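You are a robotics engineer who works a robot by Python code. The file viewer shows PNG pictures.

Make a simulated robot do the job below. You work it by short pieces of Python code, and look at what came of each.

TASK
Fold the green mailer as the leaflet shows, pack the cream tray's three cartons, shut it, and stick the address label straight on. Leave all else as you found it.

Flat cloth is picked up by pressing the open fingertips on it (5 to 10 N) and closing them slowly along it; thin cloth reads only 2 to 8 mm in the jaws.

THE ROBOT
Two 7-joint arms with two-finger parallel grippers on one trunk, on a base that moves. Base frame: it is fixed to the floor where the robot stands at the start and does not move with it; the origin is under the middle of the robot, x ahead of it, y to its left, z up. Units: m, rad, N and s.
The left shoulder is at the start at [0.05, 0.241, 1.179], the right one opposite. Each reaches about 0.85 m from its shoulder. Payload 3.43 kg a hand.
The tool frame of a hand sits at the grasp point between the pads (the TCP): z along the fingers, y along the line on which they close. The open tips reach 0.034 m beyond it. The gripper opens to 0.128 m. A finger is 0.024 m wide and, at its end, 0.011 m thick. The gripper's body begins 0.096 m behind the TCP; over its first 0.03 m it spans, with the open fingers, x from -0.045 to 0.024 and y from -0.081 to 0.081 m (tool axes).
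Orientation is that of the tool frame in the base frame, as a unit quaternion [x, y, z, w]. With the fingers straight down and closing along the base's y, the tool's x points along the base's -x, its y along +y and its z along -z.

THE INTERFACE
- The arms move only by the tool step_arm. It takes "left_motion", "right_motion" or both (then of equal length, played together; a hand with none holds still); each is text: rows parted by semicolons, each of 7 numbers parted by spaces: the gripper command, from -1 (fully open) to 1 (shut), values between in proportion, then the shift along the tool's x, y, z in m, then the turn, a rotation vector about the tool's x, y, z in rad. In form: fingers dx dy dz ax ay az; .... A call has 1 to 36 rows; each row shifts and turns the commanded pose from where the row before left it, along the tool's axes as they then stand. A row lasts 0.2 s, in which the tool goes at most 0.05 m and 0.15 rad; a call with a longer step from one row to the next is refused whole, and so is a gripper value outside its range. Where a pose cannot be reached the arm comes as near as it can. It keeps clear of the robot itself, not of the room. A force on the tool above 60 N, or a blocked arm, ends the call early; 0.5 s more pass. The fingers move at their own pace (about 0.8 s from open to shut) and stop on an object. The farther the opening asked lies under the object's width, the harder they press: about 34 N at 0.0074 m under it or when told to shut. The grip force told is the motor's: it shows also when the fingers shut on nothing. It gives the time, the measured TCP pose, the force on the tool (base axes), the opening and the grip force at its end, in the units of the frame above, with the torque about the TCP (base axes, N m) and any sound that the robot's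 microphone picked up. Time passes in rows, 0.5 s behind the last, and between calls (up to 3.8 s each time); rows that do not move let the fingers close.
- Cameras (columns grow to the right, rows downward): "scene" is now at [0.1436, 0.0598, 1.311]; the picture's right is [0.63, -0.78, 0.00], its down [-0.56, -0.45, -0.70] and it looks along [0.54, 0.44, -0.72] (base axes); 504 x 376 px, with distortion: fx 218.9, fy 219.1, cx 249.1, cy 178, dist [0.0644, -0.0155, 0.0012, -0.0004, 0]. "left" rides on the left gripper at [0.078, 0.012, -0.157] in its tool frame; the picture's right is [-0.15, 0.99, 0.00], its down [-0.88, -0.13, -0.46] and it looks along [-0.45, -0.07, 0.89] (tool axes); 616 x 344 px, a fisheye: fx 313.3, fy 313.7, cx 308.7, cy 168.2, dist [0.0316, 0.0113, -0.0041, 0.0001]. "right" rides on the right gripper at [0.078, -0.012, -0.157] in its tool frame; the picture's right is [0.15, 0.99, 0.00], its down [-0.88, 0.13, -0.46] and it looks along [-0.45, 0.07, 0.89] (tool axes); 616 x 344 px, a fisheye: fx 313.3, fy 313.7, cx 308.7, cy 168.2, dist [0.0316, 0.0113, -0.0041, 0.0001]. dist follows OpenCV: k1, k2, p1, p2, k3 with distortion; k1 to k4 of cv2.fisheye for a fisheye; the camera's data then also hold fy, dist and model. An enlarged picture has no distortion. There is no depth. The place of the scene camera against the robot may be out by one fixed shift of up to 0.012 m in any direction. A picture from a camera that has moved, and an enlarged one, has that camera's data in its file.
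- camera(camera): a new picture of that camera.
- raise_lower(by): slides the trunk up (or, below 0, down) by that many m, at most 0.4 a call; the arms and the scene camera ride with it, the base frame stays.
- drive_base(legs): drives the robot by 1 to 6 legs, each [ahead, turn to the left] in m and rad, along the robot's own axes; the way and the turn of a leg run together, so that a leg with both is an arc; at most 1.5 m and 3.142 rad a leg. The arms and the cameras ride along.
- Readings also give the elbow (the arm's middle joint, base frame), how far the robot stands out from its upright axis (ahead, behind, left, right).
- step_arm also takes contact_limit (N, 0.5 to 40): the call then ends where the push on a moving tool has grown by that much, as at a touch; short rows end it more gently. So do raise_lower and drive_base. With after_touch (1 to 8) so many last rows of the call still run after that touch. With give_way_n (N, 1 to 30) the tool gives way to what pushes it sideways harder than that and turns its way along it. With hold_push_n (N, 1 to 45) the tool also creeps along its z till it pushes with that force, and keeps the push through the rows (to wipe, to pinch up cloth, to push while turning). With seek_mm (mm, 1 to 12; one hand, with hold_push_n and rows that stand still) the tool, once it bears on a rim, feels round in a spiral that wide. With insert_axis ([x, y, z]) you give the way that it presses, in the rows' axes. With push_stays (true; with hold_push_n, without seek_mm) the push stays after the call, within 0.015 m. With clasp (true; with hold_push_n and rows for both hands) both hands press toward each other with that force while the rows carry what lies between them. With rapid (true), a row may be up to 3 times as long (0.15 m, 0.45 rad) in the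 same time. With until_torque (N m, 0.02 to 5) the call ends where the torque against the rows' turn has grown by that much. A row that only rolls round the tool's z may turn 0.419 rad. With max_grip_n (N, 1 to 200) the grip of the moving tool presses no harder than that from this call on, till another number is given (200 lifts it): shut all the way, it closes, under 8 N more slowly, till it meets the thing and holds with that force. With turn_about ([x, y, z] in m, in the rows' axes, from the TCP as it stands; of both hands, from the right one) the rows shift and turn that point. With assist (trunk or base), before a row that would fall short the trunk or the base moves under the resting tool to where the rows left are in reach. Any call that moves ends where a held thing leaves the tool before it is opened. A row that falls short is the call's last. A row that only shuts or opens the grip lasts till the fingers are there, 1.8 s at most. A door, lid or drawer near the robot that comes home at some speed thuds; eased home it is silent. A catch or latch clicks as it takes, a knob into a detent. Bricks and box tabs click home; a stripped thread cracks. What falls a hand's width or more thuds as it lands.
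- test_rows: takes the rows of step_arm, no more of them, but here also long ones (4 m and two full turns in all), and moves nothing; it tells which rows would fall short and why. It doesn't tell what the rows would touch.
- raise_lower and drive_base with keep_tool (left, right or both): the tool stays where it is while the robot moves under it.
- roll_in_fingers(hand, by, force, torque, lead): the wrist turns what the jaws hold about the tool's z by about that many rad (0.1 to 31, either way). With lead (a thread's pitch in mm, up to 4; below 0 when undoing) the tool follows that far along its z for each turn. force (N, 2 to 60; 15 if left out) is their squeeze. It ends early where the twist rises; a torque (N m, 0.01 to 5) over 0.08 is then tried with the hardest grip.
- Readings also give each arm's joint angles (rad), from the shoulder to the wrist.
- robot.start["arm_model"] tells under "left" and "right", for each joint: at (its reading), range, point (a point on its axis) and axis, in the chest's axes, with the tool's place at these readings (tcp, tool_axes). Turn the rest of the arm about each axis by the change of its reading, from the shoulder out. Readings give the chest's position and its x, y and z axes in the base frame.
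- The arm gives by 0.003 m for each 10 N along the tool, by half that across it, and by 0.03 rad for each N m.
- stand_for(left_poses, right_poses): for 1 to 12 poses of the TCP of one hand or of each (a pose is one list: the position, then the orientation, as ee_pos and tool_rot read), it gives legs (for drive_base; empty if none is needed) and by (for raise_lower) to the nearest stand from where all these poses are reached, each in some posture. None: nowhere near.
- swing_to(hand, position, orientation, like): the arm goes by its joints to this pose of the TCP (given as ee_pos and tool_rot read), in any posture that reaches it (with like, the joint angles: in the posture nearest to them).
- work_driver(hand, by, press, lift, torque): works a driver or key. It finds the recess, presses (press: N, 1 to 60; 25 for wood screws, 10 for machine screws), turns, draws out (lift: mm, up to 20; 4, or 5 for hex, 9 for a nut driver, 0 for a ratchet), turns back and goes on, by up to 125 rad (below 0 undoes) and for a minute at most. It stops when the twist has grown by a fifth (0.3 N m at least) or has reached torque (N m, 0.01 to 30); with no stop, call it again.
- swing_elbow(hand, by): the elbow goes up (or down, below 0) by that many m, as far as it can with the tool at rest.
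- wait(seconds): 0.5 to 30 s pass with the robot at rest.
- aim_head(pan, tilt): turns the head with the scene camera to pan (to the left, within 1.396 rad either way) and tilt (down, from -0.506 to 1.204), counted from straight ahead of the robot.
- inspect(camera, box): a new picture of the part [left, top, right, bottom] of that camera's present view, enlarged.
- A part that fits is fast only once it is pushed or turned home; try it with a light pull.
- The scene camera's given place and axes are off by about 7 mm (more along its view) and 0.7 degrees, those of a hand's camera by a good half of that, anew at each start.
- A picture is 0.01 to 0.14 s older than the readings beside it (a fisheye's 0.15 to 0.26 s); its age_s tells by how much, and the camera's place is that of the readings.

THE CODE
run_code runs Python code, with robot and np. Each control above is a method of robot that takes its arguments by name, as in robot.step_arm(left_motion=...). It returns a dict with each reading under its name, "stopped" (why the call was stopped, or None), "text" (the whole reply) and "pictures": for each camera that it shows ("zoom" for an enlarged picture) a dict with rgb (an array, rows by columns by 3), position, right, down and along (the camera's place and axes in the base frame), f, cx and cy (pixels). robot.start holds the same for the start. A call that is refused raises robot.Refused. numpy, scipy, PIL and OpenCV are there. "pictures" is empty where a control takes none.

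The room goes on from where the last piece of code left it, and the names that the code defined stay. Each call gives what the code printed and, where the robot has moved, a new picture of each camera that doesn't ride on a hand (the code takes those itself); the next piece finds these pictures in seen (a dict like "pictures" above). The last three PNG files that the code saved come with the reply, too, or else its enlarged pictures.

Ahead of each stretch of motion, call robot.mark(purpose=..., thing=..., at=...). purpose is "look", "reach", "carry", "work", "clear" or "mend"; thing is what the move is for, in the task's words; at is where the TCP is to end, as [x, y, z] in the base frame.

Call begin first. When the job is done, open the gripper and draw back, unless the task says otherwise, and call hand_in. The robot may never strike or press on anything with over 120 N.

Request:
begin()

```text
The code runs in /workdir/runs/start0.
time_s: 0.0
left_ee_pos: [0.2914, 0.3706, 1.065]
left_tool_rot: [0.0, 1.0, 0.0, 0.0]
left_force: [0.9, 0.0, -0.8]
left_wrist_torque: [-0.03, -0.01, 0.04]
left_finger_gap: 0.1279
left_grasp_force: 0.0
left_joint angles: [0.286, 1.827, 0.056, 2.246, -1.159, 1.681, -2.473]
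left_elbow: [0.0479, 0.5396, 1.2595]
right_ee_pos: [0.3704, 0.044, 1.109]
right_tool_rot: [0.0, 1.0, 0.001, 0.0]
right_force: [-0.2, 0.1, 0.3]
right_wrist_torque: [0.02, -0.02, 0.02]
right_finger_gap: 0.1279
right_grasp_force: 0.1
right_joint angles: [2.012, 0.101, -1.527, 1.573, -1.129, 1.651, -1.642]
right_elbow: [0.3322, -0.2521, 1.3118]
trunk travel left (down, up): [-0.35, 0.051]
robot x, y, heading: [-0.0067, -0.001, -0.003]
stands out: [0.415, 0.28, 0.611, 0.304]
chest position: [-0.0004, 0.0002, 1.1785]
chest axes: [[1.0, 0.0, 0.0], [0.0, 1.0, 0.0], [0.0, 0.0, 1.0]]
head pan, tilt: [0.682, 0.798]
at 0 s; pictures: scene
```

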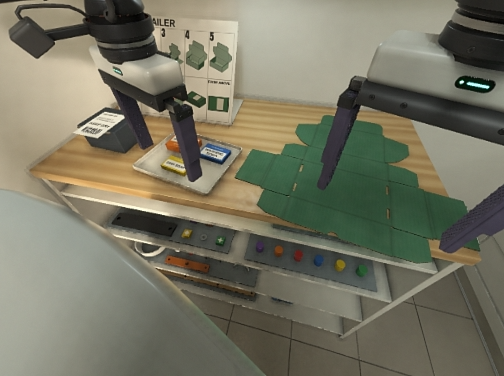

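```python
import json
s=robot.start
for k,v in s.items():
    if k not in('pictures','text'): print(k, v)
print({k:{a:(b if a!='rgb' else b.shape) for a,b in v.items()} for k,v in s['pictures'].items()})
from PIL import Image
def save(p,name,scale=1):
    im=Image.fromarray(p['rgb'])
    if scale!=1: im=im.resize((int(im.width*scale),int(im.height*scale)),Image.LANCZOS)
    im.save(name)
r=robot.inspect(camera='scene',box=[140,10,250,130]); save(r['pictures']['zoom'],'a.png'); print(r['text']); print(r['pictures']['zoom']['rgb'].shape)
r=robot.camera(camera='left'); save(r['pictures']['left'],'b.png',2)
r=robot.camera(camera='right'); save(r['pictures']['right'],'c.png',2)
```

```text
stopped None
time_s 0.0
left_ee_pos [0.2914, 0.3706, 1.065]
left_tool_rot [0.0, 1.0, 0.0, 0.0]
left_force [0.9, 0.0, -0.8]
left_wrist_torque [-0.03, -0.01, 0.04]
left_finger_gap 0.1279
left_grasp_force 0.0
left_joint angles [0.286, 1.827, 0.056, 2.246, -1.159, 1.681, -2.473]
left_elbow [0.0479, 0.5396, 1.2595]
right_ee_pos [0.3704, 0.044, 1.109]
right_tool_rot [0.0, 1.0, 0.001, 0.0]
right_force [-0.2, 0.1, 0.3]
right_wrist_torque [0.02, -0.02, 0.02]
right_finger_gap 0.1279
right_grasp_force 0.1
right_joint angles [2.012, 0.101, -1.527, 1.573, -1.129, 1.651, -1.642]
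right_elbow [0.3322, -0.2521, 1.3118]
trunk travel left (down, up) [-0.35, 0.051]
robot x, y, heading [-0.0067, -0.001, -0.003]
stands out [0.415, 0.28, 0.611, 0.304]
chest position [-0.0004, 0.0002, 1.1785]
chest axes [[1.0, 0.0, 0.0], [0.0, 1.0, 0.0], [0.0, 0.0, 1.0]]
head pan, tilt [0.682, 0.798]
arm_model {'left': {'at': [0.28658, 1.82684, 0.05585, 2.24572, -1.15855, 1.68005, -2.47348], 'range': [[-1.15192, 2.96706], [-0.40143, 2.56563], [-2.56563, 2.56563], [0.03491, 2.51327], [-2.86234, 2.86234], [-2.00713, 2.00713], [-3.00197, 3.00197]], 'point': [[0.05, 0.1768, 0.0], [0.05, 0.2412, 0.0], [0.0433, 0.3311, 0.0226], [0.0467, 0.5408, 0.082], [0.1322, 0.4966, 0.1004], [0.2915, 0.371, 0.1227], [0.2915, 0.371, 0.0677]], 'axis': [[0.0, -1.0, 0.0], [0.9592, 0.0, 0.2827], [0.0716, -0.9674, -0.2429], [0.3267, 0.2528, -0.9107], [-0.7805, 0.6156, -0.1091], [0.6193, 0.7852, 0.0002], [-0.0001, -0.0001, 1.0]], 'slides': [False, False, False, False, False, False, False], 'tcp': [0.2915, 0.371, -0.1133], 'tool_axes': [[-1.0, -0.0002, -0.0001], [-0.0002, 1.0, 0.0001], [0.0001, 0.0001, -1.0]]}, 'right': {'at': [2.01306, 0.1014, -1.52804, 1.57237, -1.12993, 1.65056, -1.64288], 'range': [[-1.15192, 2.96706], [-0.40143, 2.56563], [-2.56563, 2.56563], [0.03491, 2.51327], [-2.86234, 2.86234], [-2.00713, 2.00713], [-3.00197, 3.00197]], 'point': [[0.05, -0.1767, 0.0], [0.05, -0.2411, 0.0], [0.1336, -0.2506, 0.0396], [0.3302, -0.2527, 0.1336], [0.3551, -0.1592, 0.1499], [0.3697, 0.0436, 0.1665], [0.3697, 0.0437, 0.1115]], 'axis': [[0.0, -1.0, 0.0], [0.4279, 0.0, -0.9038], [0.8992, -0.1013, 0.4257], [-0.4315, -0.0426, 0.9011], [0.0717, 0.9941, 0.0813], [-0.9974, 0.072, -0.0005], [0.0007, 0.0016, -1.0]], 'slides': [False, False, False, False, False, False, False], 'tcp': [0.3699, 0.044, -0.0695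], 'tool_axes': [[-1.0, 0.0, -0.0007], [0.0, 1.0, 0.0016], [0.0007, 0.0016, -1.0]]}}
{'scene': {'position': array([0.1436, 0.0598, 1.311 ]), 'right': array([ 0.6309, -0.7759,  0.    ]), 'down': array([-0.5555, -0.4517, -0.6982]), 'along': array([ 0.5417,  0.4405, -0.7159]), 'f': 218.9, 'cx': 249.1, 'cy': 178.0, 'fy': 219.1, 'dist': array([ 0.0644, -0.0155,  0.0012, -0.0004,  0.    ]), 'model': 'radial', 'age_s': 0.097, 'rgb': (376, 504, 3)}, 'right': {'position': array([0.2911, 0.032 , 1.2661]), 'right': array([-0.1456,  0.9893,  0.0026]), 'down': array([0.8806, 0.1284, 0.4562]), 'along': array([ 0.451 ,  0.0687, -0.8899]), 'f': 313.3, 'cx': 308.7, 'cy': 168.2, 'fy': 313.7, 'dist': array([ 0.0316,  0.0113, -0.0041,  0.0001]), 'model': 'fisheye', 'age_s': 0.193, 'rgb': (344, 616, 3)}, 'left': {'position': array([0.2135, 0.3807, 1.2235]), 'right': array([0.1466, 0.9892, 0.0017]), 'down': array([ 0.8802, -0.1313,  0.456 ]), 'along': array([ 0.4513, -0.0654, -0.89  ]), 'f': 313.3, 'cx': 308.7, 'cy': 168.2, 'fy': 313.7, 'dist': array([ 0.0316,  0.0113, -0.0041,  0.0001]), 'model': 'fisheye', 'age_s': 0.245, 'rgb': (344, 616, 3)}}
3.24 times; it has an f, cx and cy of its own
(376, 504, 3)
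at 0 s; pictures: a.png, b.png, c.png
```

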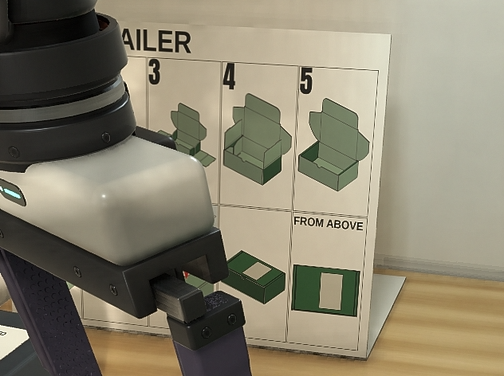

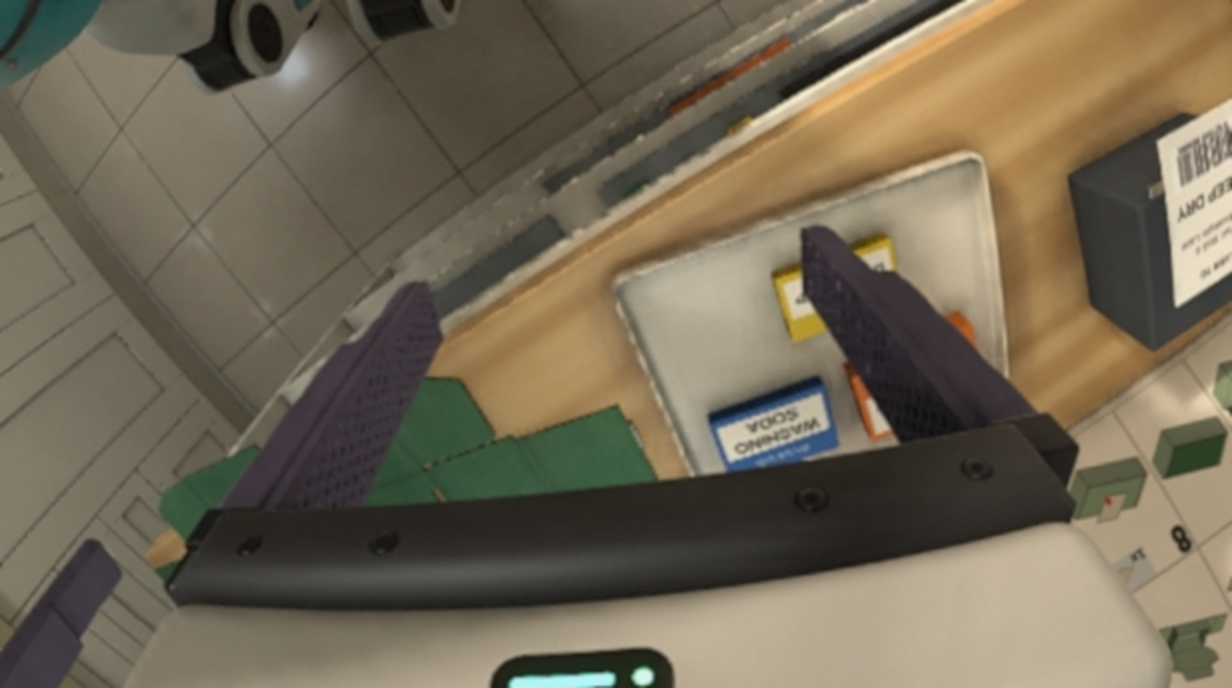

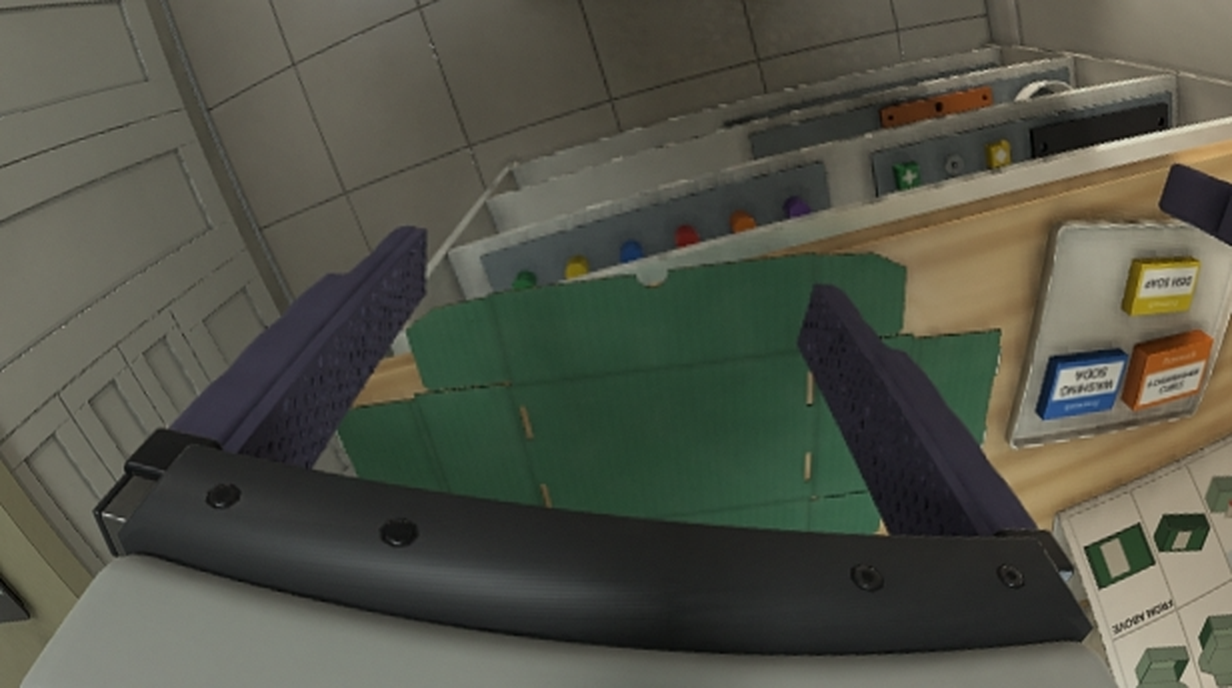

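```python
r=robot.inspect(camera='left',box=[500,130,616,344]); save(r['pictures']['zoom'],'a.png',2); print(r['text']); print(r['pictures']['zoom']['rgb'].shape)
r=robot.inspect(camera='scene',box=[220,90,500,290]); save(r['pictures']['zoom'],'b.png',2)
r=robot.inspect(camera='scene',box=[50,80,250,220]); save(r['pictures']['zoom'],'c.png',2)
```

```text
1.78 times; it has an f, cx and cy of its own
(616, 616, 3)
at 0 s; pictures: a.png, b.png, c.png
```

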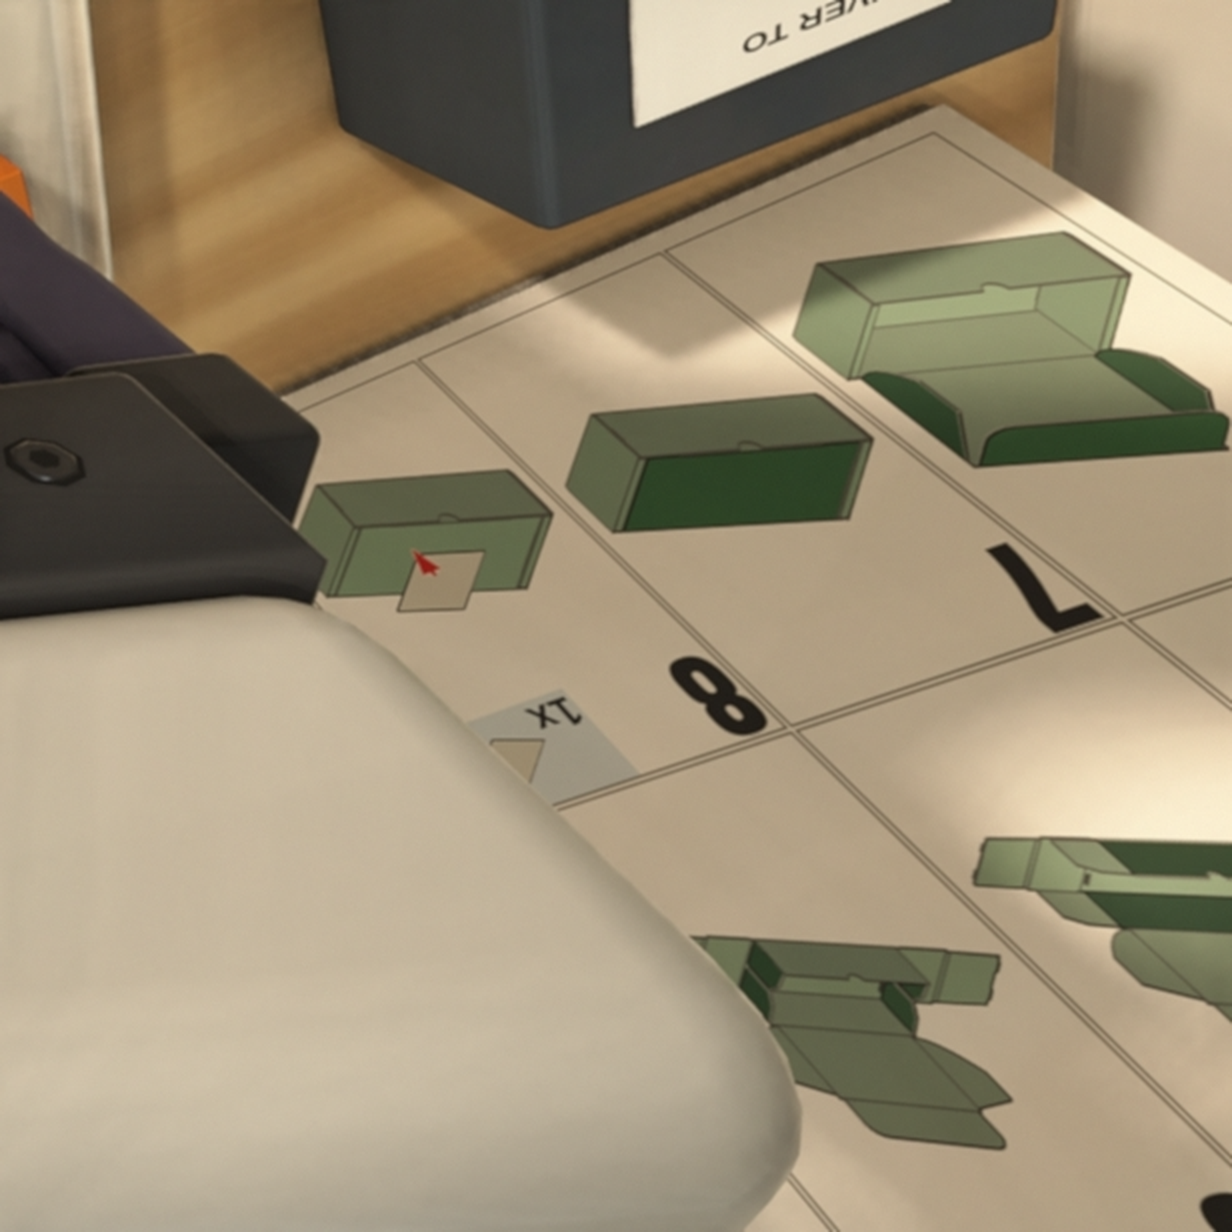

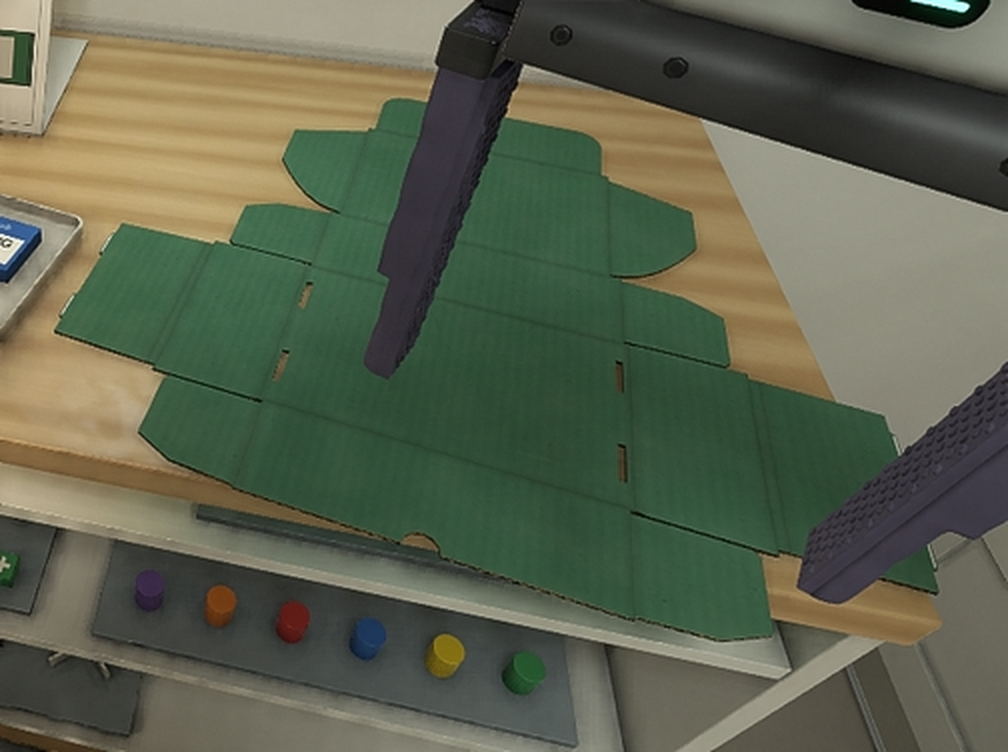

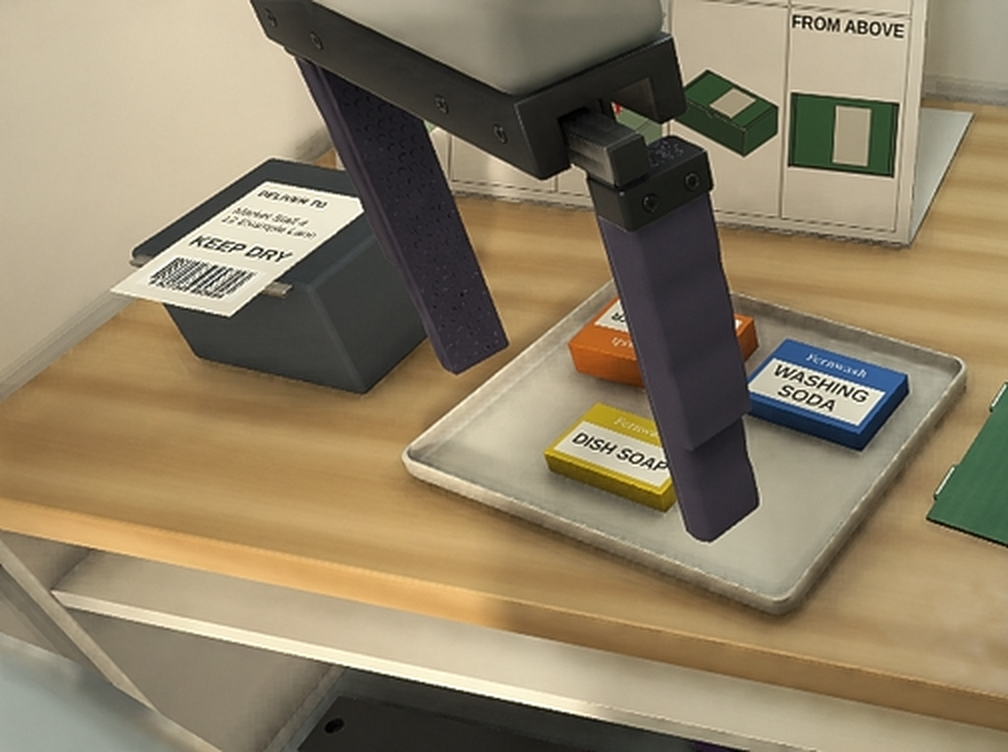

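```python
import cv2
from scipy.spatial.transform import Rotation as Rot
def ray(p,u,v):
    fx=p['f']; fy=p.get('fy',fx)
    m=p.get('model')
    K=np.array([[fx,0,p['cx']],[0,fy,p['cy']],[0,0,1]],float)
    pt=np.array([[[u,v]]],float)
    if m=='fisheye': x,y=cv2.fisheye.undistortPoints(pt,K,np.array(p['dist'],float))[0,0]
    elif m=='radial': x,y=cv2.undistortPointsIter(pt,K,np.array(p['dist'],float),None,None,(3,50,1e-9))[0,0]
    else: x,y=(u-p['cx'])/fx,(v-p['cy'])/fy
    d=x*np.array(p['right'])+y*np.array(p['down'])+np.array(p['along'])
    return np.array(p['position']),d/np.linalg.norm(d)
def proj(p,P):
    P=np.atleast_2d(np.array(P,float))-np.array(p['position'])
    X=P@np.array(p['right']);Y=P@np.array(p['down']);Z=P@np.array(p['along'])
    fx=p['f']; fy=p.get('fy',fx); m=p.get('model')
    if m=='fisheye':
        r=np.hypot(X,Y)+1e-12; t=np.arctan2(r,Z); k=p['dist']
        td=t*(1+k[0]*t**2+k[1]*t**4+k[2]*t**6+k[3]*t**8); x=X/r*td;y=Y/r*td
    else:
        Zs=np.where(Z>1e-3,Z,np.nan); x=X/Zs;y=Y/Zs
        if m=='radial':
            k1,k2,p1,p2,k3=p['dist']; r2=x*x+y*y; c=1+k1*r2+k2*r2**2+k3*r2**3
            c=np.where(r2<3.5,c,np.nan)
            x,y=x*c+2*p1*x*y+p2*(r2+2*x*x), y*c+p1*(r2+2*y*y)+2*p2*x*y
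    return np.stack([fx*x+p['cx'],fy*y+p['cy']],1)
def onz(p,u,v,z):
    o,d=ray(p,u,v); return o+d*(z-o[2])/d[2]
def tri(*obs):
    A=np.zeros((3,3));b=np.zeros(3);rs=[ray(*o) for o in obs]
    for o,d in rs:
        M=np.eye(3)-np.outer(d,d);A+=M;b+=M@o
    P=np.linalg.solve(A,b)
    return P,[np.linalg.norm(np.cross(P-o,d)) for o,d in rs]
def ortho(p,z,xr,yr,res=0.001,grid=0.05):
    xs=np.arange(xr[1],xr[0],-res); ys=np.arange(yr[1],yr[0],-res)
    X,Y=np.meshgrid(xs,ys,indexing='ij')
    uv=proj(p,np.stack([X.ravel(),Y.ravel(),np.full(X.size,z)],1)); uv=np.nan_to_num(uv,nan=-100).astype(np.float32)
    im=cv2.remap(np.ascontiguousarray(p['rgb']),uv[:,0].reshape(X.shape),uv[:,1].reshape(X.shape),cv2.INTER_CUBIC)
    if grid:
        for x in np.arange(np.ceil(xr[0]/grid)*grid,xr[1],grid):
            r=int(round((xr[1]-x)/res)); cv2.line(im,(0,r),(12,r),(255,0,0),1); cv2.putText(im,'%.2f'%x,(14,r+4),0,0.4,(255,0,0),1)
        for y in np.arange(np.ceil(yr[0]/grid)*grid,yr[1],grid):
            c=int(round((yr[1]-y)/res)); cv2.line(im,(c,0),(c,12),(255,0,0),1); cv2.putText(im,'%.2f'%y,(c-14,24),0,0.4,(255,0,0),1)
    return im
np.set_printoptions(precision=4,suppress=True,linewidth=160)
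S0=robot.camera(camera='scene')['pictures']['scene']; R0=robot.camera(camera='right')['pictures']['right']; L0=robot.camera(camera='left')['pictures']['left']
Z1=robot.inspect(camera='scene',box=[220,90,500,290])['pictures']['zoom']
print({k:v for k,v in Z1.items() if k!='rgb'})
for a,b in [((618,375),(546,495)),((622,463),(525,421)),((281,364),(809,388)),((306,294),(807,465)),((421,541),(651,277)),((56,332),(1000,330)),((634,512),(510,383))]:
    print(tri((Z1,a[0]/2,a[1]/2),(R0,b[0]/2,b[1]/2)))
```

```text
{'position': array([0.1436, 0.0598, 1.311 ]), 'right': array([ 0.6309, -0.7759,  0.    ]), 'down': array([-0.5555, -0.4517, -0.6982]), 'along': array([ 0.5417,  0.4405, -0.7159]), 'f': 412.8, 'cx': 54.7, 'cy': 166.6, 'age_s': 0.097}
(array([0.5782, 0.0286, 0.9484]), [np.float64(0.0022016772812888303), np.float64(0.002201677281288873)])
(array([0.5275, 0.0082, 0.9362]), [np.float64(0.000678643054242065), np.float64(0.0006786430542420733)])
(array([0.493 , 0.1984, 0.9111]), [np.float64(0.0028286680139358996), np.float64(0.0028286680139359734)])
(array([0.5567, 0.2168, 0.9152]), [np.float64(0.0036953873872457455), np.float64(0.0036953873872457082)])
(array([0.4257, 0.0739, 0.9175]), [np.float64(0.0009276282290494373), np.float64(0.0009276282290494696)])
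(array([0.4322, 0.3419, 0.8982]), [np.float64(0.0014215089382935123), np.float64(0.0014215089382934541)])
(array([ 0.5014, -0.0048,  0.9339]), [np.float64(0.000760260413018159), np.float64(0.0007602604130181884)])
at 0 s; pictures: 011_zoom.png
```

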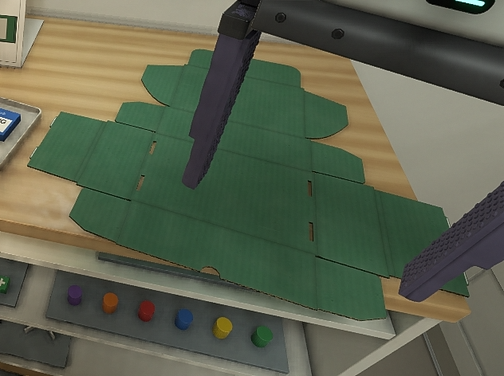

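```python
Z2=robot.inspect(camera='scene',box=[50,80,250,220])['pictures']['zoom']
print(tri((Z1,28,166),(L0,617/2,406/2)),tri((R0,500,165),(L0,617/2,406/2)))
print(tri((Z1,634/2,512/2),(R0,255,191.5)))
print(tri((Z1,139/2,431/2),(L0,460/2,380/2)))
print(tri((Z2,927/2,519/2),(L0,617/2,406/2)))
print('blue',tri((Z2,864/2,434/2),(L0,709/2,412/2)))
print('yel',tri((Z2,545/2,455/2),(L0,890/2,236/2)))
print('printer bottom',tri((Z2,362/2,392/2),(L0,1068/2,180/2)))
Image.fromarray(ortho(S0,0.90,(0.25,1.0),(-0.3,0.9))).save('a.png')
Image.fromarray(ortho(R0,0.90,(0.25,1.0),(-0.3,0.9))).save('b.png')
Image.fromarray(ortho(L0,0.90,(0.25,1.0),(-0.3,0.9))).save('c.png')
```

```text
(array([0.4355, 0.3483, 0.8898]), [np.float64(0.0030303806966103463), np.float64(0.0030303806966103597)]) (array([0.4345, 0.3486, 0.8874]), [np.float64(0.0009373844005243016), np.float64(0.0009373844005241278)])
(array([ 0.5014, -0.0048,  0.9339]), [np.float64(0.000760260413018159), np.float64(0.0007602604130181884)])
(array([0.4049, 0.2505, 0.8858]), [np.float64(0.003513152161062763), np.float64(0.0035131521610628374)])
(array([0.4345, 0.3484, 0.8909]), [np.float64(0.0027866842688728057), np.float64(0.002786684268872559)])
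blue (array([0.4449, 0.4053, 0.9044]), [np.float64(0.0077628555901109435), np.float64(0.007762855590110976)])
yel (array([0.3314, 0.5136, 0.9156]), [np.float64(0.00046671145910584684), np.float64(0.00046671145910571343)])
printer bottom (array([0.3029, 0.6303, 0.9177]), [np.float64(0.0037335755220296563), np.float64(0.0037335755220294633)])
at 0 s; pictures: a.png, b.png, c.png
```

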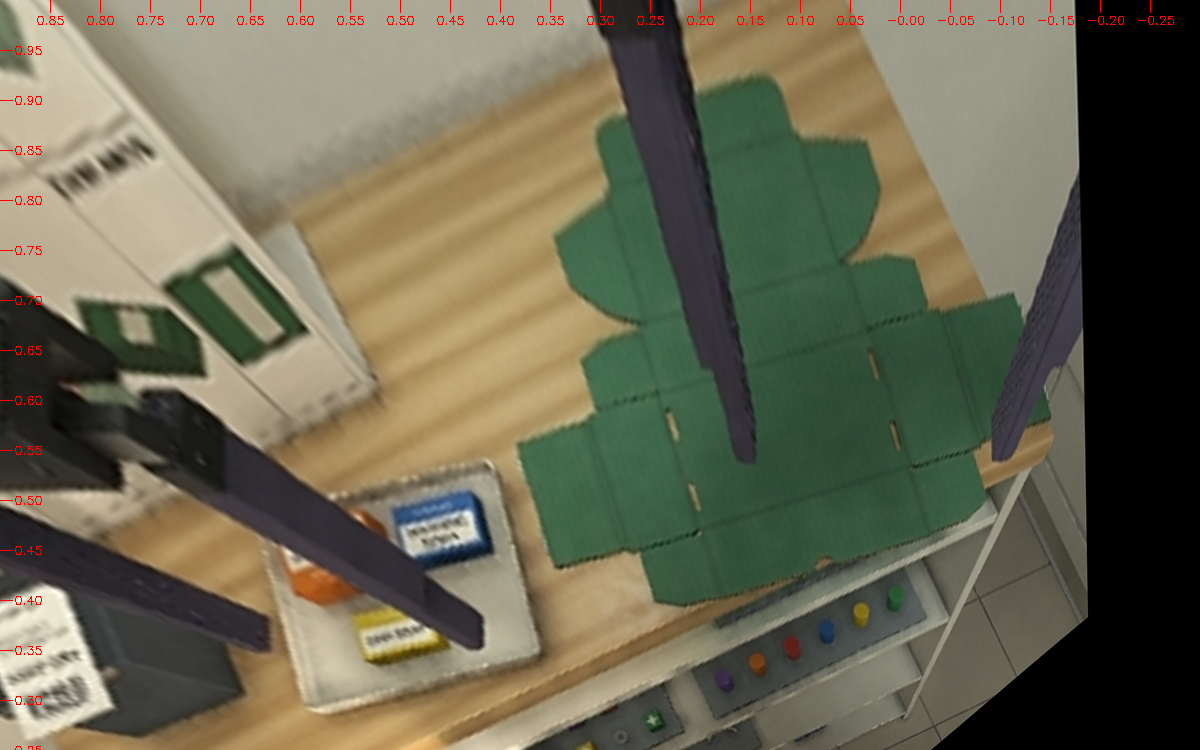

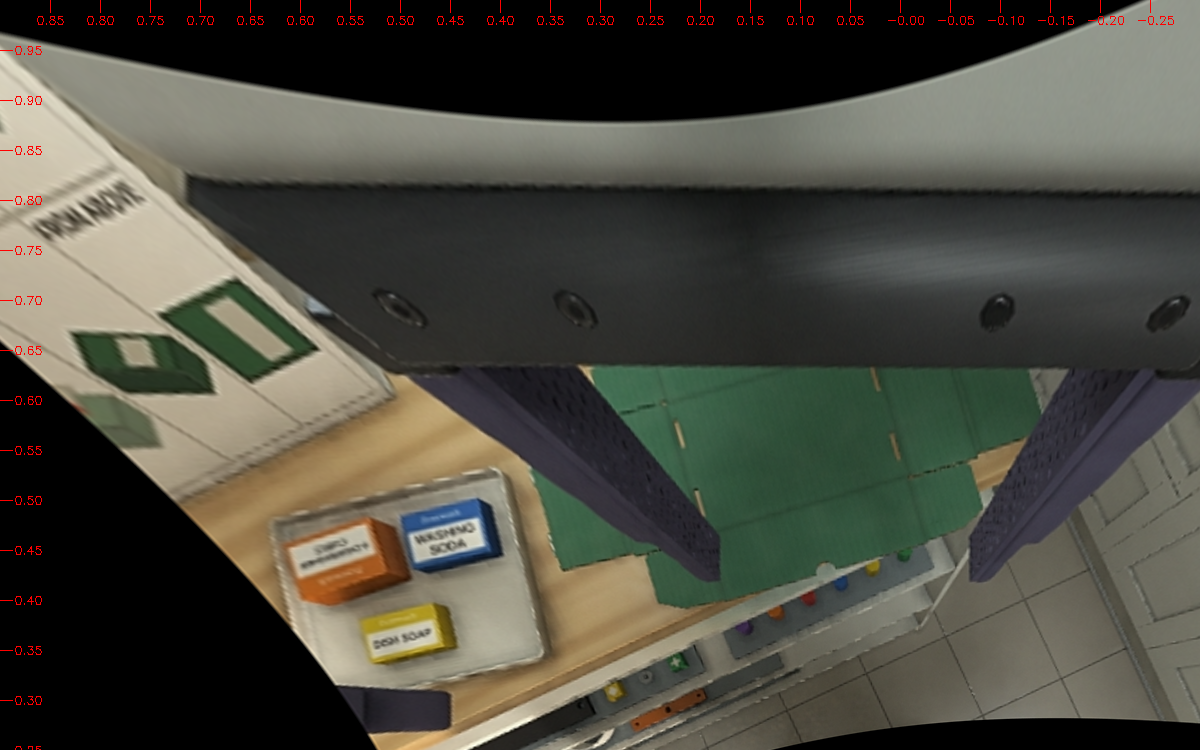

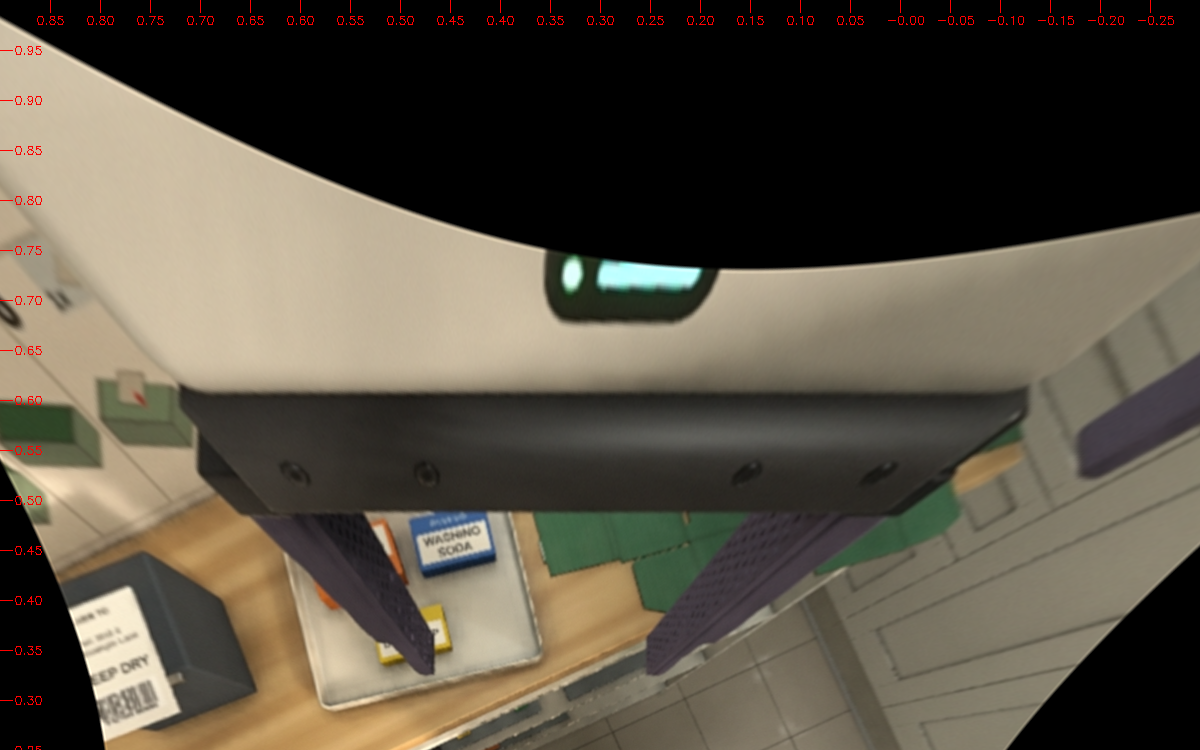

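```python
def zoom(cam,box,name,sc=2):
    p=robot.inspect(camera=cam,box=[int(b) for b in box])['pictures']['zoom']; save(p,name,sc); return p
Za=zoom('scene',[230,140,320,230],'a.png')
Zb=zoom('scene',[370,170,480,275],'b.png')
Zc=zoom('scene',[285,100,420,190],'c.png')
```

```text
at 0 s; pictures: a.png, b.png, c.png
```

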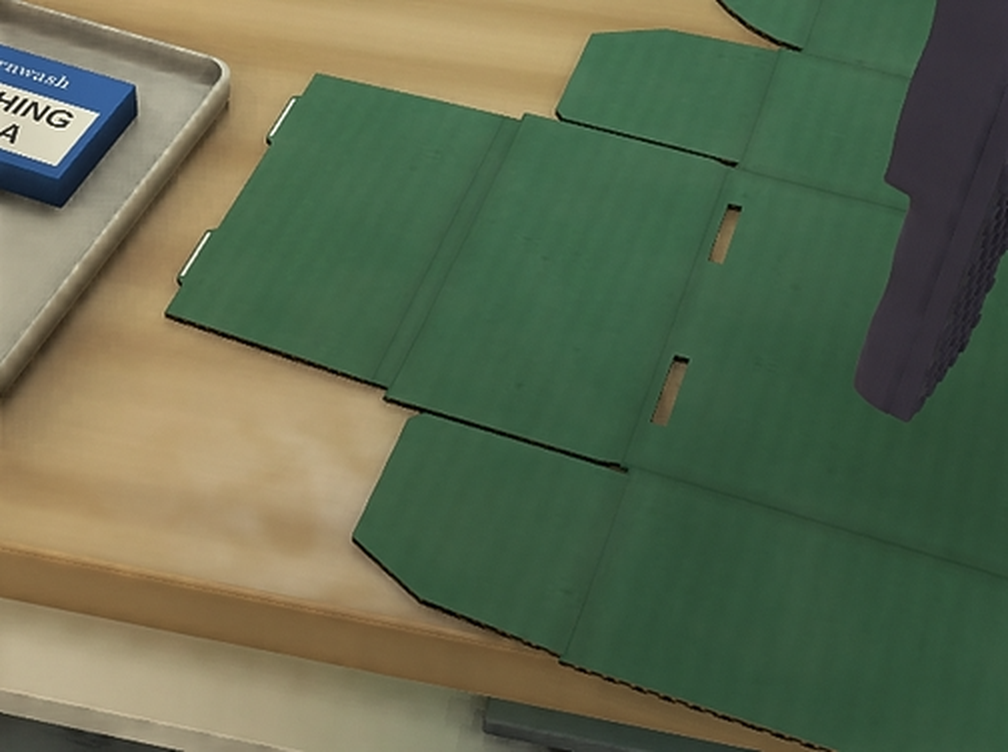

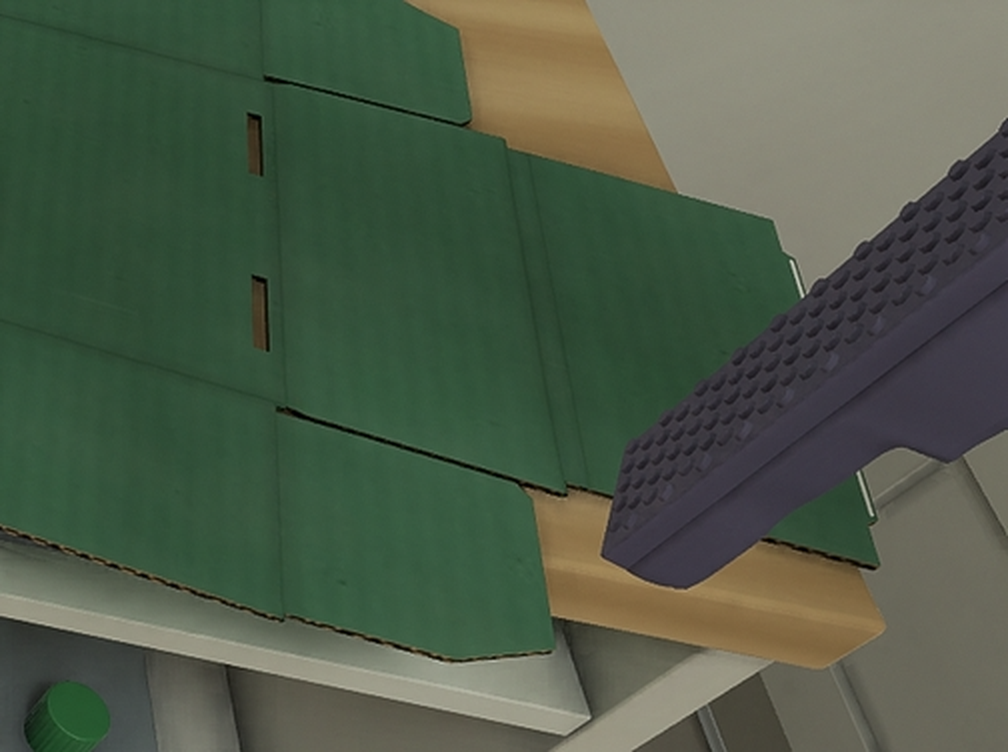

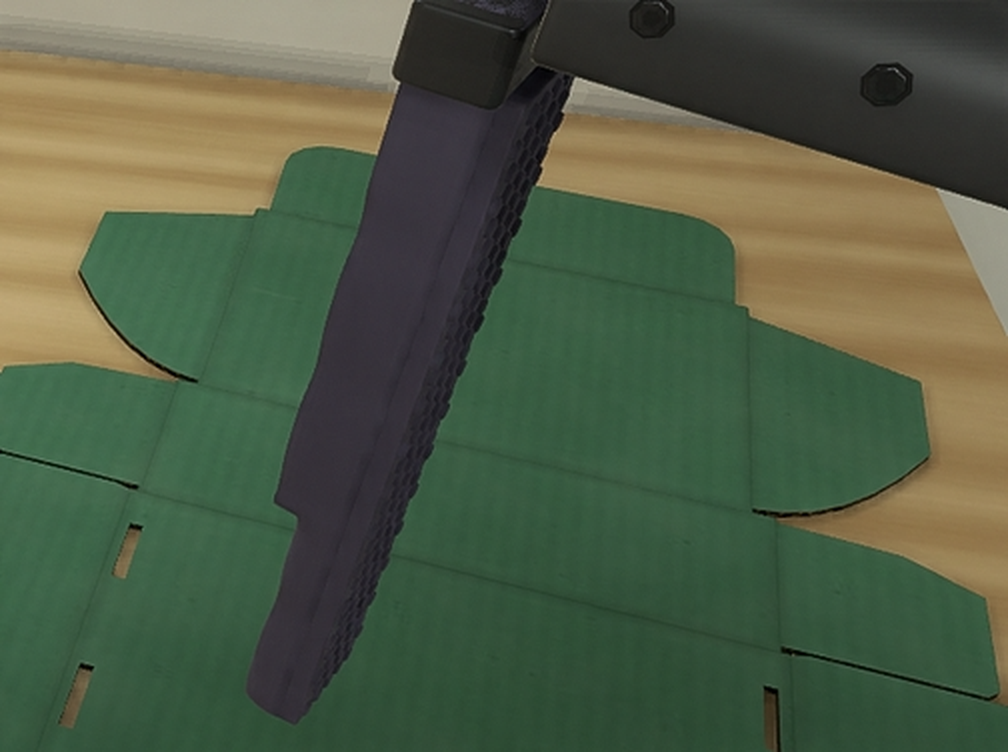

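```python
def pt(p,u,v,z=0.90,sc=2): return onz(p,(u+0.5)/sc-0.5,(v+0.5)/sc-0.5,z)
z=0.897
P=dict(
 FL=pt(Za,627,467,z), BL=pt(Za,738,165,z), FR=pt(Zb,284,408,z), BR=pt(Zb,272,78,z),
 fwL=pt(Za,561,655,z), fwR=pt(Zb,283,617,z), earFL=pt(Za,353,538,z), earFR=pt(Zb,553,650,z),
 swLf=pt(Za,385,397,z), swLb=pt(Za,523,114,z), inLf=pt(Za,165,314,z), inLb=pt(Za,316,74,z),
 swRf=pt(Zb,566,491,z), swRb=pt(Zb,505,139,z), inRf=pt(Zb,878,567,z), inRb=pt(Zb,774,220,z),
 bwL=pt(Zc,178,380,z), bwR=pt(Zc,778,519,z), lidL=pt(Zc,258,209,z), lidR=pt(Zc,748,308,z),
 tuck=pt(Zc,600,197,z), wingL1=pt(Zc,79,272,z), wingL2=pt(Zc,105,212,z), wingR1=pt(Zc,930,455,z),wingR2=pt(Zc,921,382,z),
 wingL0=pt(Zc,198,379,z),wingR0=pt(Zc,752,510,z), tuckL=pt(Zc,271,209,z),tuckR=pt(Zc,735,303,z),
 slotL1=pt(Za,670,390,z),slotL2=pt(Za,725,234,z),slotR1=pt(Zb,260,313,z),slotR2=pt(Zb,255,144,z),
 stripL=pt(Za,505,118,z),stripR=pt(Zb,528,153,z), earBL=pt(Za,556,113,z), earBR=pt(Zb,471,120,z))
C=(P['FL']+P['BL']+P['FR']+P['BR'])/4
d=(P['inLf']+P['inLb']-P['inRf']-P['inRb']); th=np.arctan2(d[1],d[0])-np.pi/2
print(C,np.degrees(th))
Rm=Rot.from_euler('z',th).as_matrix()
for k,v in P.items(): print(k,(Rm.T@(v-C))[:2])
for uv in [(268,90),(430,40),(130,55)]: print('base',pt(L0,*uv,0.05),pt(L0,*uv,0.15))
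print('table',pt(Zb,855,567,z),pt(Za,0,548,z),pt(Zb,585,0,z))
```

```text
[0.5739 0.1149 0.897 ] 16.971742556984427
FL [-0.0724  0.111 ]
BL [0.0725 0.1104]
FR [-0.0729 -0.1104]
BR [ 0.0728 -0.111 ]
fwL [-0.1424  0.1106]
fwR [-0.1437 -0.1079]
earFL [-0.1268  0.1759]
earFR [-0.1267 -0.1736]
swLf [-0.0733  0.1858]
swLb [0.071  0.1867]
inLf [-0.0664  0.2621]
inLb [0.0646 0.2627]
swRf [-0.0725 -0.1836]
swRb [ 0.0714 -0.1839]
inRf [-0.0665 -0.2594]
inRb [ 0.0647 -0.2609]
bwL [0.1432 0.1103]
bwR [ 0.1433 -0.1091]
lidL [0.2819 0.1025]
lidR [ 0.2821 -0.1007]
tuck [ 0.3506 -0.0396]
wingL1 [0.2026 0.1651]
wingL2 [0.2535 0.1657]
wingR1 [ 0.2045 -0.1634]
wingR2 [ 0.2533 -0.1638]
wingL0 [0.1469 0.103 ]
wingR0 [ 0.145  -0.1004]
tuckL [0.2841 0.0971]
tuckR [ 0.284  -0.0957]
slotL1 [-0.038   0.1068]
slotL2 [0.0367 0.1068]
slotR1 [-0.0386 -0.1046]
slotR2 [ 0.0368 -0.1048]
stripL [0.0665 0.1919]
stripR [ 0.0672 -0.1904]
earBL [0.076 0.176]
earBR [ 0.0769 -0.1741]
base [ 0.1627 -0.3113  0.05  ] [ 0.167  -0.2523  0.15  ]
base [0.1537 0.0434 0.05  ] [0.1588 0.0721 0.15  ]
base [-0.0141 -0.6379  0.05  ] [ 0.0053 -0.5511  0.15  ]
table [ 0.582  -0.1478  0.897 ] [0.3361 0.3208 0.897 ] [ 0.7914 -0.0486  0.897 ]
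at 0 s; pictures: none, as the robot has not moved
```

```python
from scipy.spatial.transform import Slerp
from scipy.interpolate import PchipInterpolator
ST=dict(robot.start)
CMD={h:(np.array(ST[h+'_ee_pos']),Rot.from_quat(ST[h+'_tool_rot'])) for h in('left','right')}
GR={'left':-1.0,'right':-1.0}
def meas(h): return np.array(ST[h+'_ee_pos']),Rot.from_quat(ST[h+'_tool_rot'])
def gcmd(gap): return float(np.clip(1-2*gap/0.128,-1,1))
def torows(start,seq):
    p,R=start; out=[]
    for (q,Q,g) in seq:
        d=R.inv().apply(q-p); w=(R.inv()*Q).as_rotvec()
        out.append('%.4f %.5f %.5f %.5f %.5f %.5f %.5f'%(g,*d,*w)); p,R=q,Q
    return '; '.join(out)
def frame(z,y):
    z=np.array(z,float);z/=np.linalg.norm(z); y=np.array(y,float); y=y-z*(y@z); y/=np.linalg.norm(y)
    return Rot.from_matrix(np.stack([np.cross(y,z),y,z],1))
def test(h,poses):
    r=robot.test_rows(**{h+'_motion':torows(CMD[h],[(np.array(p),R,1) for p,R in poses])}); return r['text']
D=np.radians
DOWN=frame([0,0,-1],[0,1,0])
for dist in (0.47,0.50):
  for tilt in (20,35):
    R=frame([np.sin(D(tilt)),0,-np.cos(D(tilt))],[0,1,0]); tip=np.array([dist-0.15,-0.07,0.88])
    print(dist,tilt,test('right',[(tip-R.apply([0,0,0.034])+[0,0,0.1],R),(tip-R.apply([0,0,0.034]),R)]))
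  print(test('right',[([dist+0.13,-0.18,0.93],DOWN)]))
zoom('left',[0,0,300,130],'a.png');
```

```text
0.47 20 every row is in reach
0.47 35 right hand would fall short: row 1, 2 (row 1: the arm would meet the robot's body; short by 0.04 m and 0.14 rad; the last pose is in reach with the trunk moved by -0.3 m; with assist the robot looks for a place from which the rows are in reach)
every row is in reach
0.5 20 every row is in reach
0.5 35 every row is in reach
every row is in reach
at 0 s; pictures: scene, a.png
```

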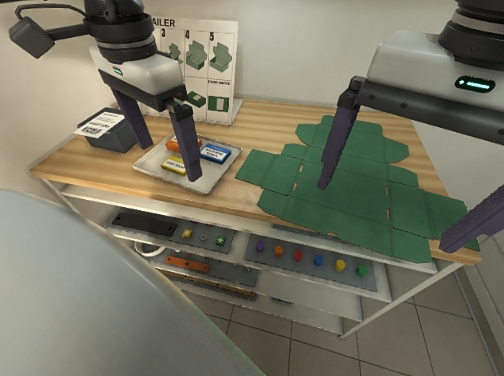

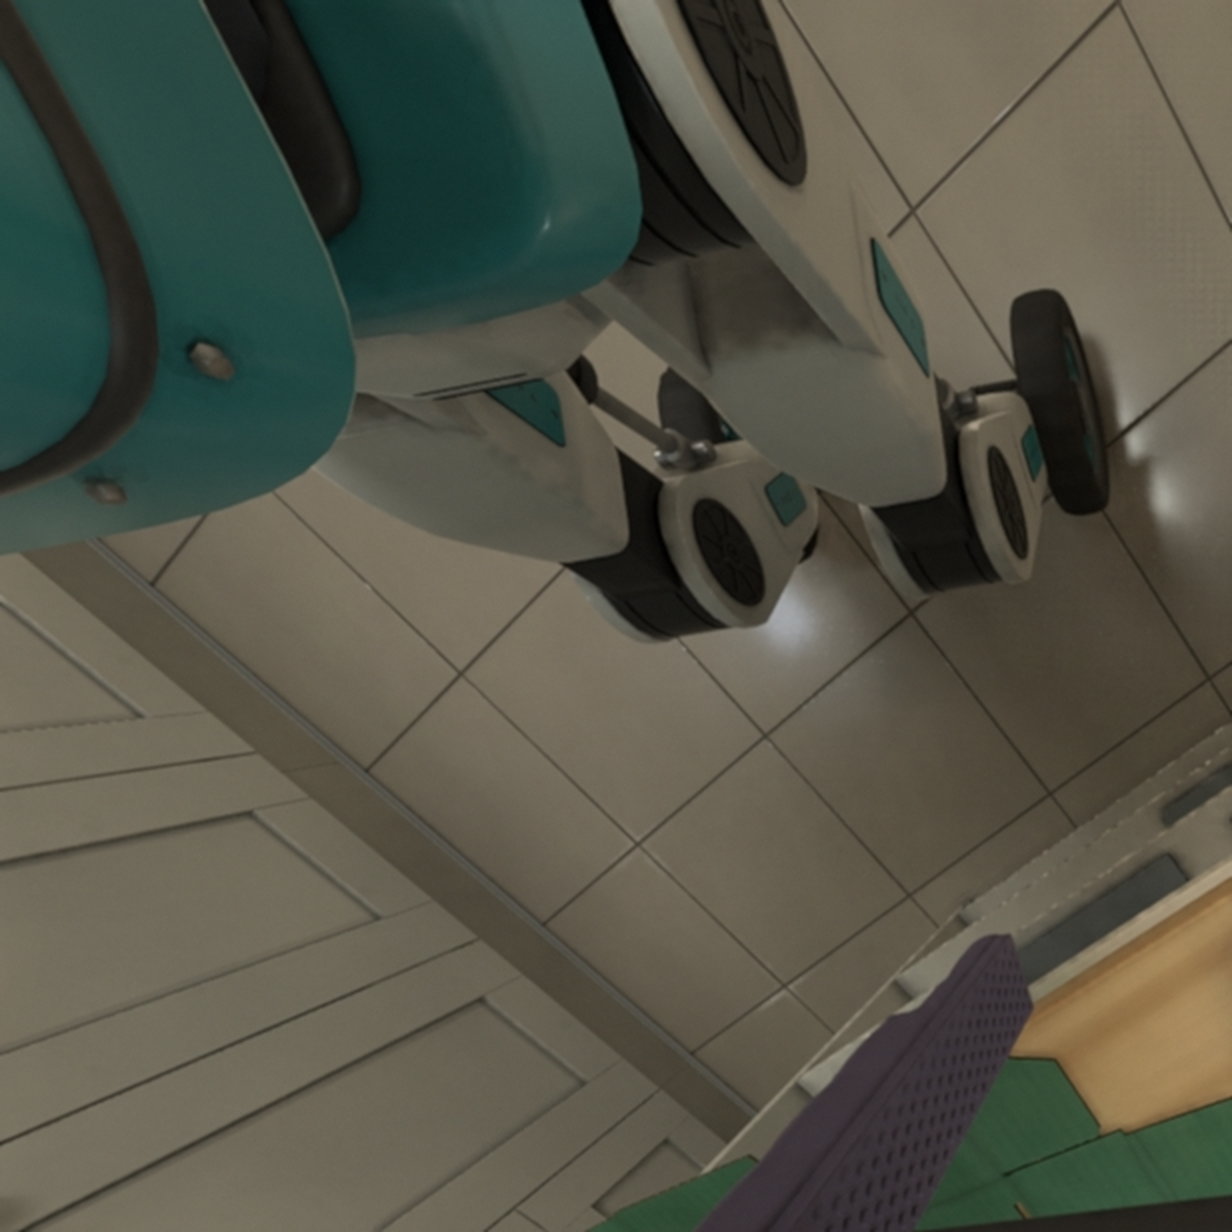

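```python
def upd(r,show=True,resync=None):
    global ST
    for k,v in r.items():
        if k not in('pictures',): ST[k]=v
    if show:
        print('t',r.get('time_s'),'stopped',r.get('stopped'))
        for h in('left','right'):
            print(' ',h,np.array(ST[h+'_ee_pos']),'F',ST[h+'_force'],'T',ST[h+'_wrist_torque'],'gap',ST[h+'_finger_gap'],'grip',ST[h+'_grasp_force'])
    return r
robot.mark(purpose='reach',thing='green mailer',at=[0.43,0.16,1.109])
r=upd(robot.drive_base(legs=[[0.098,0.299]])); print(r['text'])
for h in CMD: CMD[h]=meas(h)
Zl=zoom('scene',[150,0,330,135],'a.png')
```

```text
t 1.7 stopped None
  left [0.2678 0.4541 1.0659] F [0.2, 0.1, -0.9] T [0.0, 0.0, 0.01] gap 0.1279 grip 0.1
  right [0.4366 0.1655 1.11  ] F [-0.2, -0.3, -0.7] T [0.02, 0.02, 0.02] gap 0.1279 grip 0.0
time_s: 1.7
left_ee_pos: [0.2678, 0.4541, 1.0659]
left_tool_rot: [-0.149, 0.989, -0.001, 0.0]
left_force: [0.2, 0.1, -0.9]
left_wrist_torque: [0.0, 0.0, 0.01]
left_finger_gap: 0.1279
left_grasp_force: 0.1
left_joint angles: [0.281, 1.827, 0.061, 2.244, -1.159, 1.679, -2.473]
left_elbow: [-0.0181, 0.545, 1.2588]
right_ee_pos: [0.4366, 0.1655, 1.11]
right_tool_rot: [-0.148, 0.989, 0.001, -0.001]
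right_force: [-0.2, -0.3, -0.7]
right_wrist_torque: [0.02, 0.02, 0.02]
right_finger_gap: 0.1279
right_grasp_force: 0.0
right_joint angles: [2.012, 0.101, -1.527, 1.571, -1.131, 1.651, -1.644]
right_elbow: [0.4851, -0.1312, 1.3113]
trunk travel left (down, up): [-0.35, 0.051]
robot x, y, heading: [0.0975, 0.0127, 0.296]
stands out: [0.415, 0.28, 0.612, 0.304]
chest position: [0.0965, 0.0143, 1.1789]
chest axes: [[0.9562, 0.2928, -0.0002], [-0.2928, 0.9562, -0.0004], [0.0001, 0.0004, 1.0]]
head pan, tilt: [0.682, 0.798]
at 2 s; pictures: scene, a.png
```

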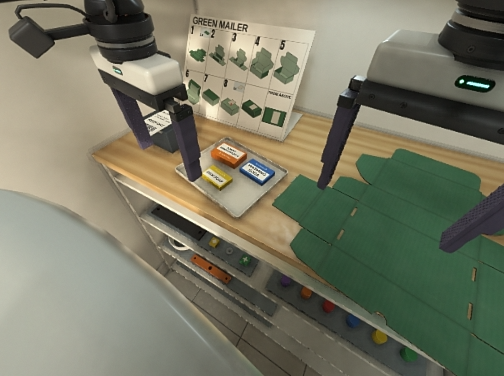

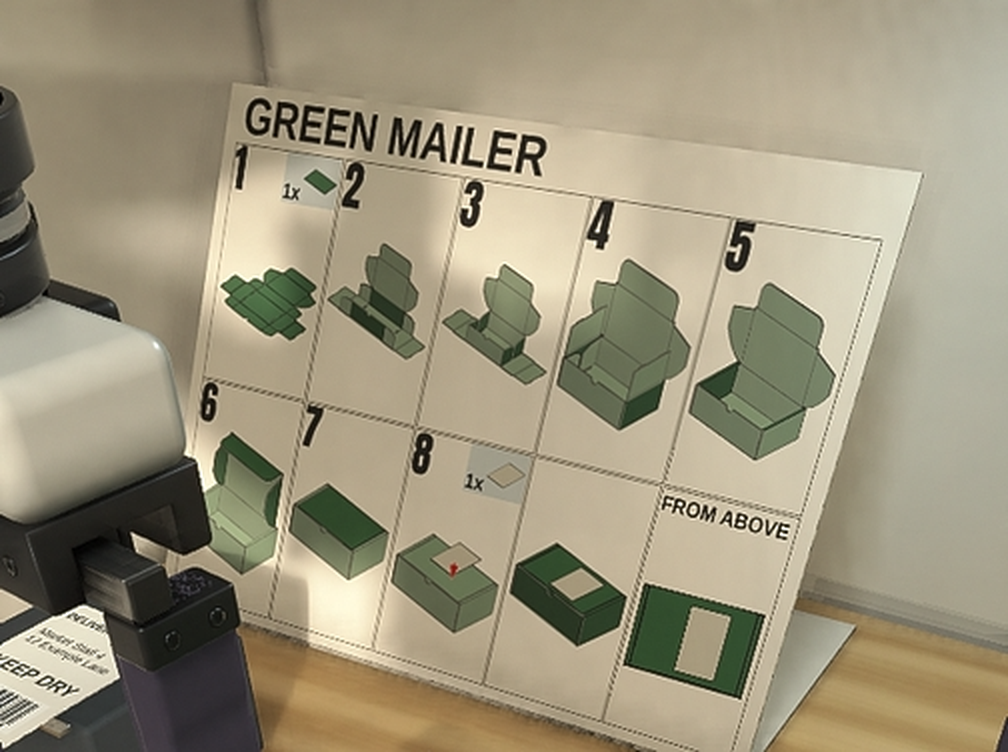

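```python
zoom('scene',[186,28,250,82],'a.png'); zoom('scene',[245,35,310,90],'b.png'); Zl2=zoom('scene',[215,80,295,140],'c.png')
```

```text
at 2 s; pictures: a.png, b.png, c.png
```

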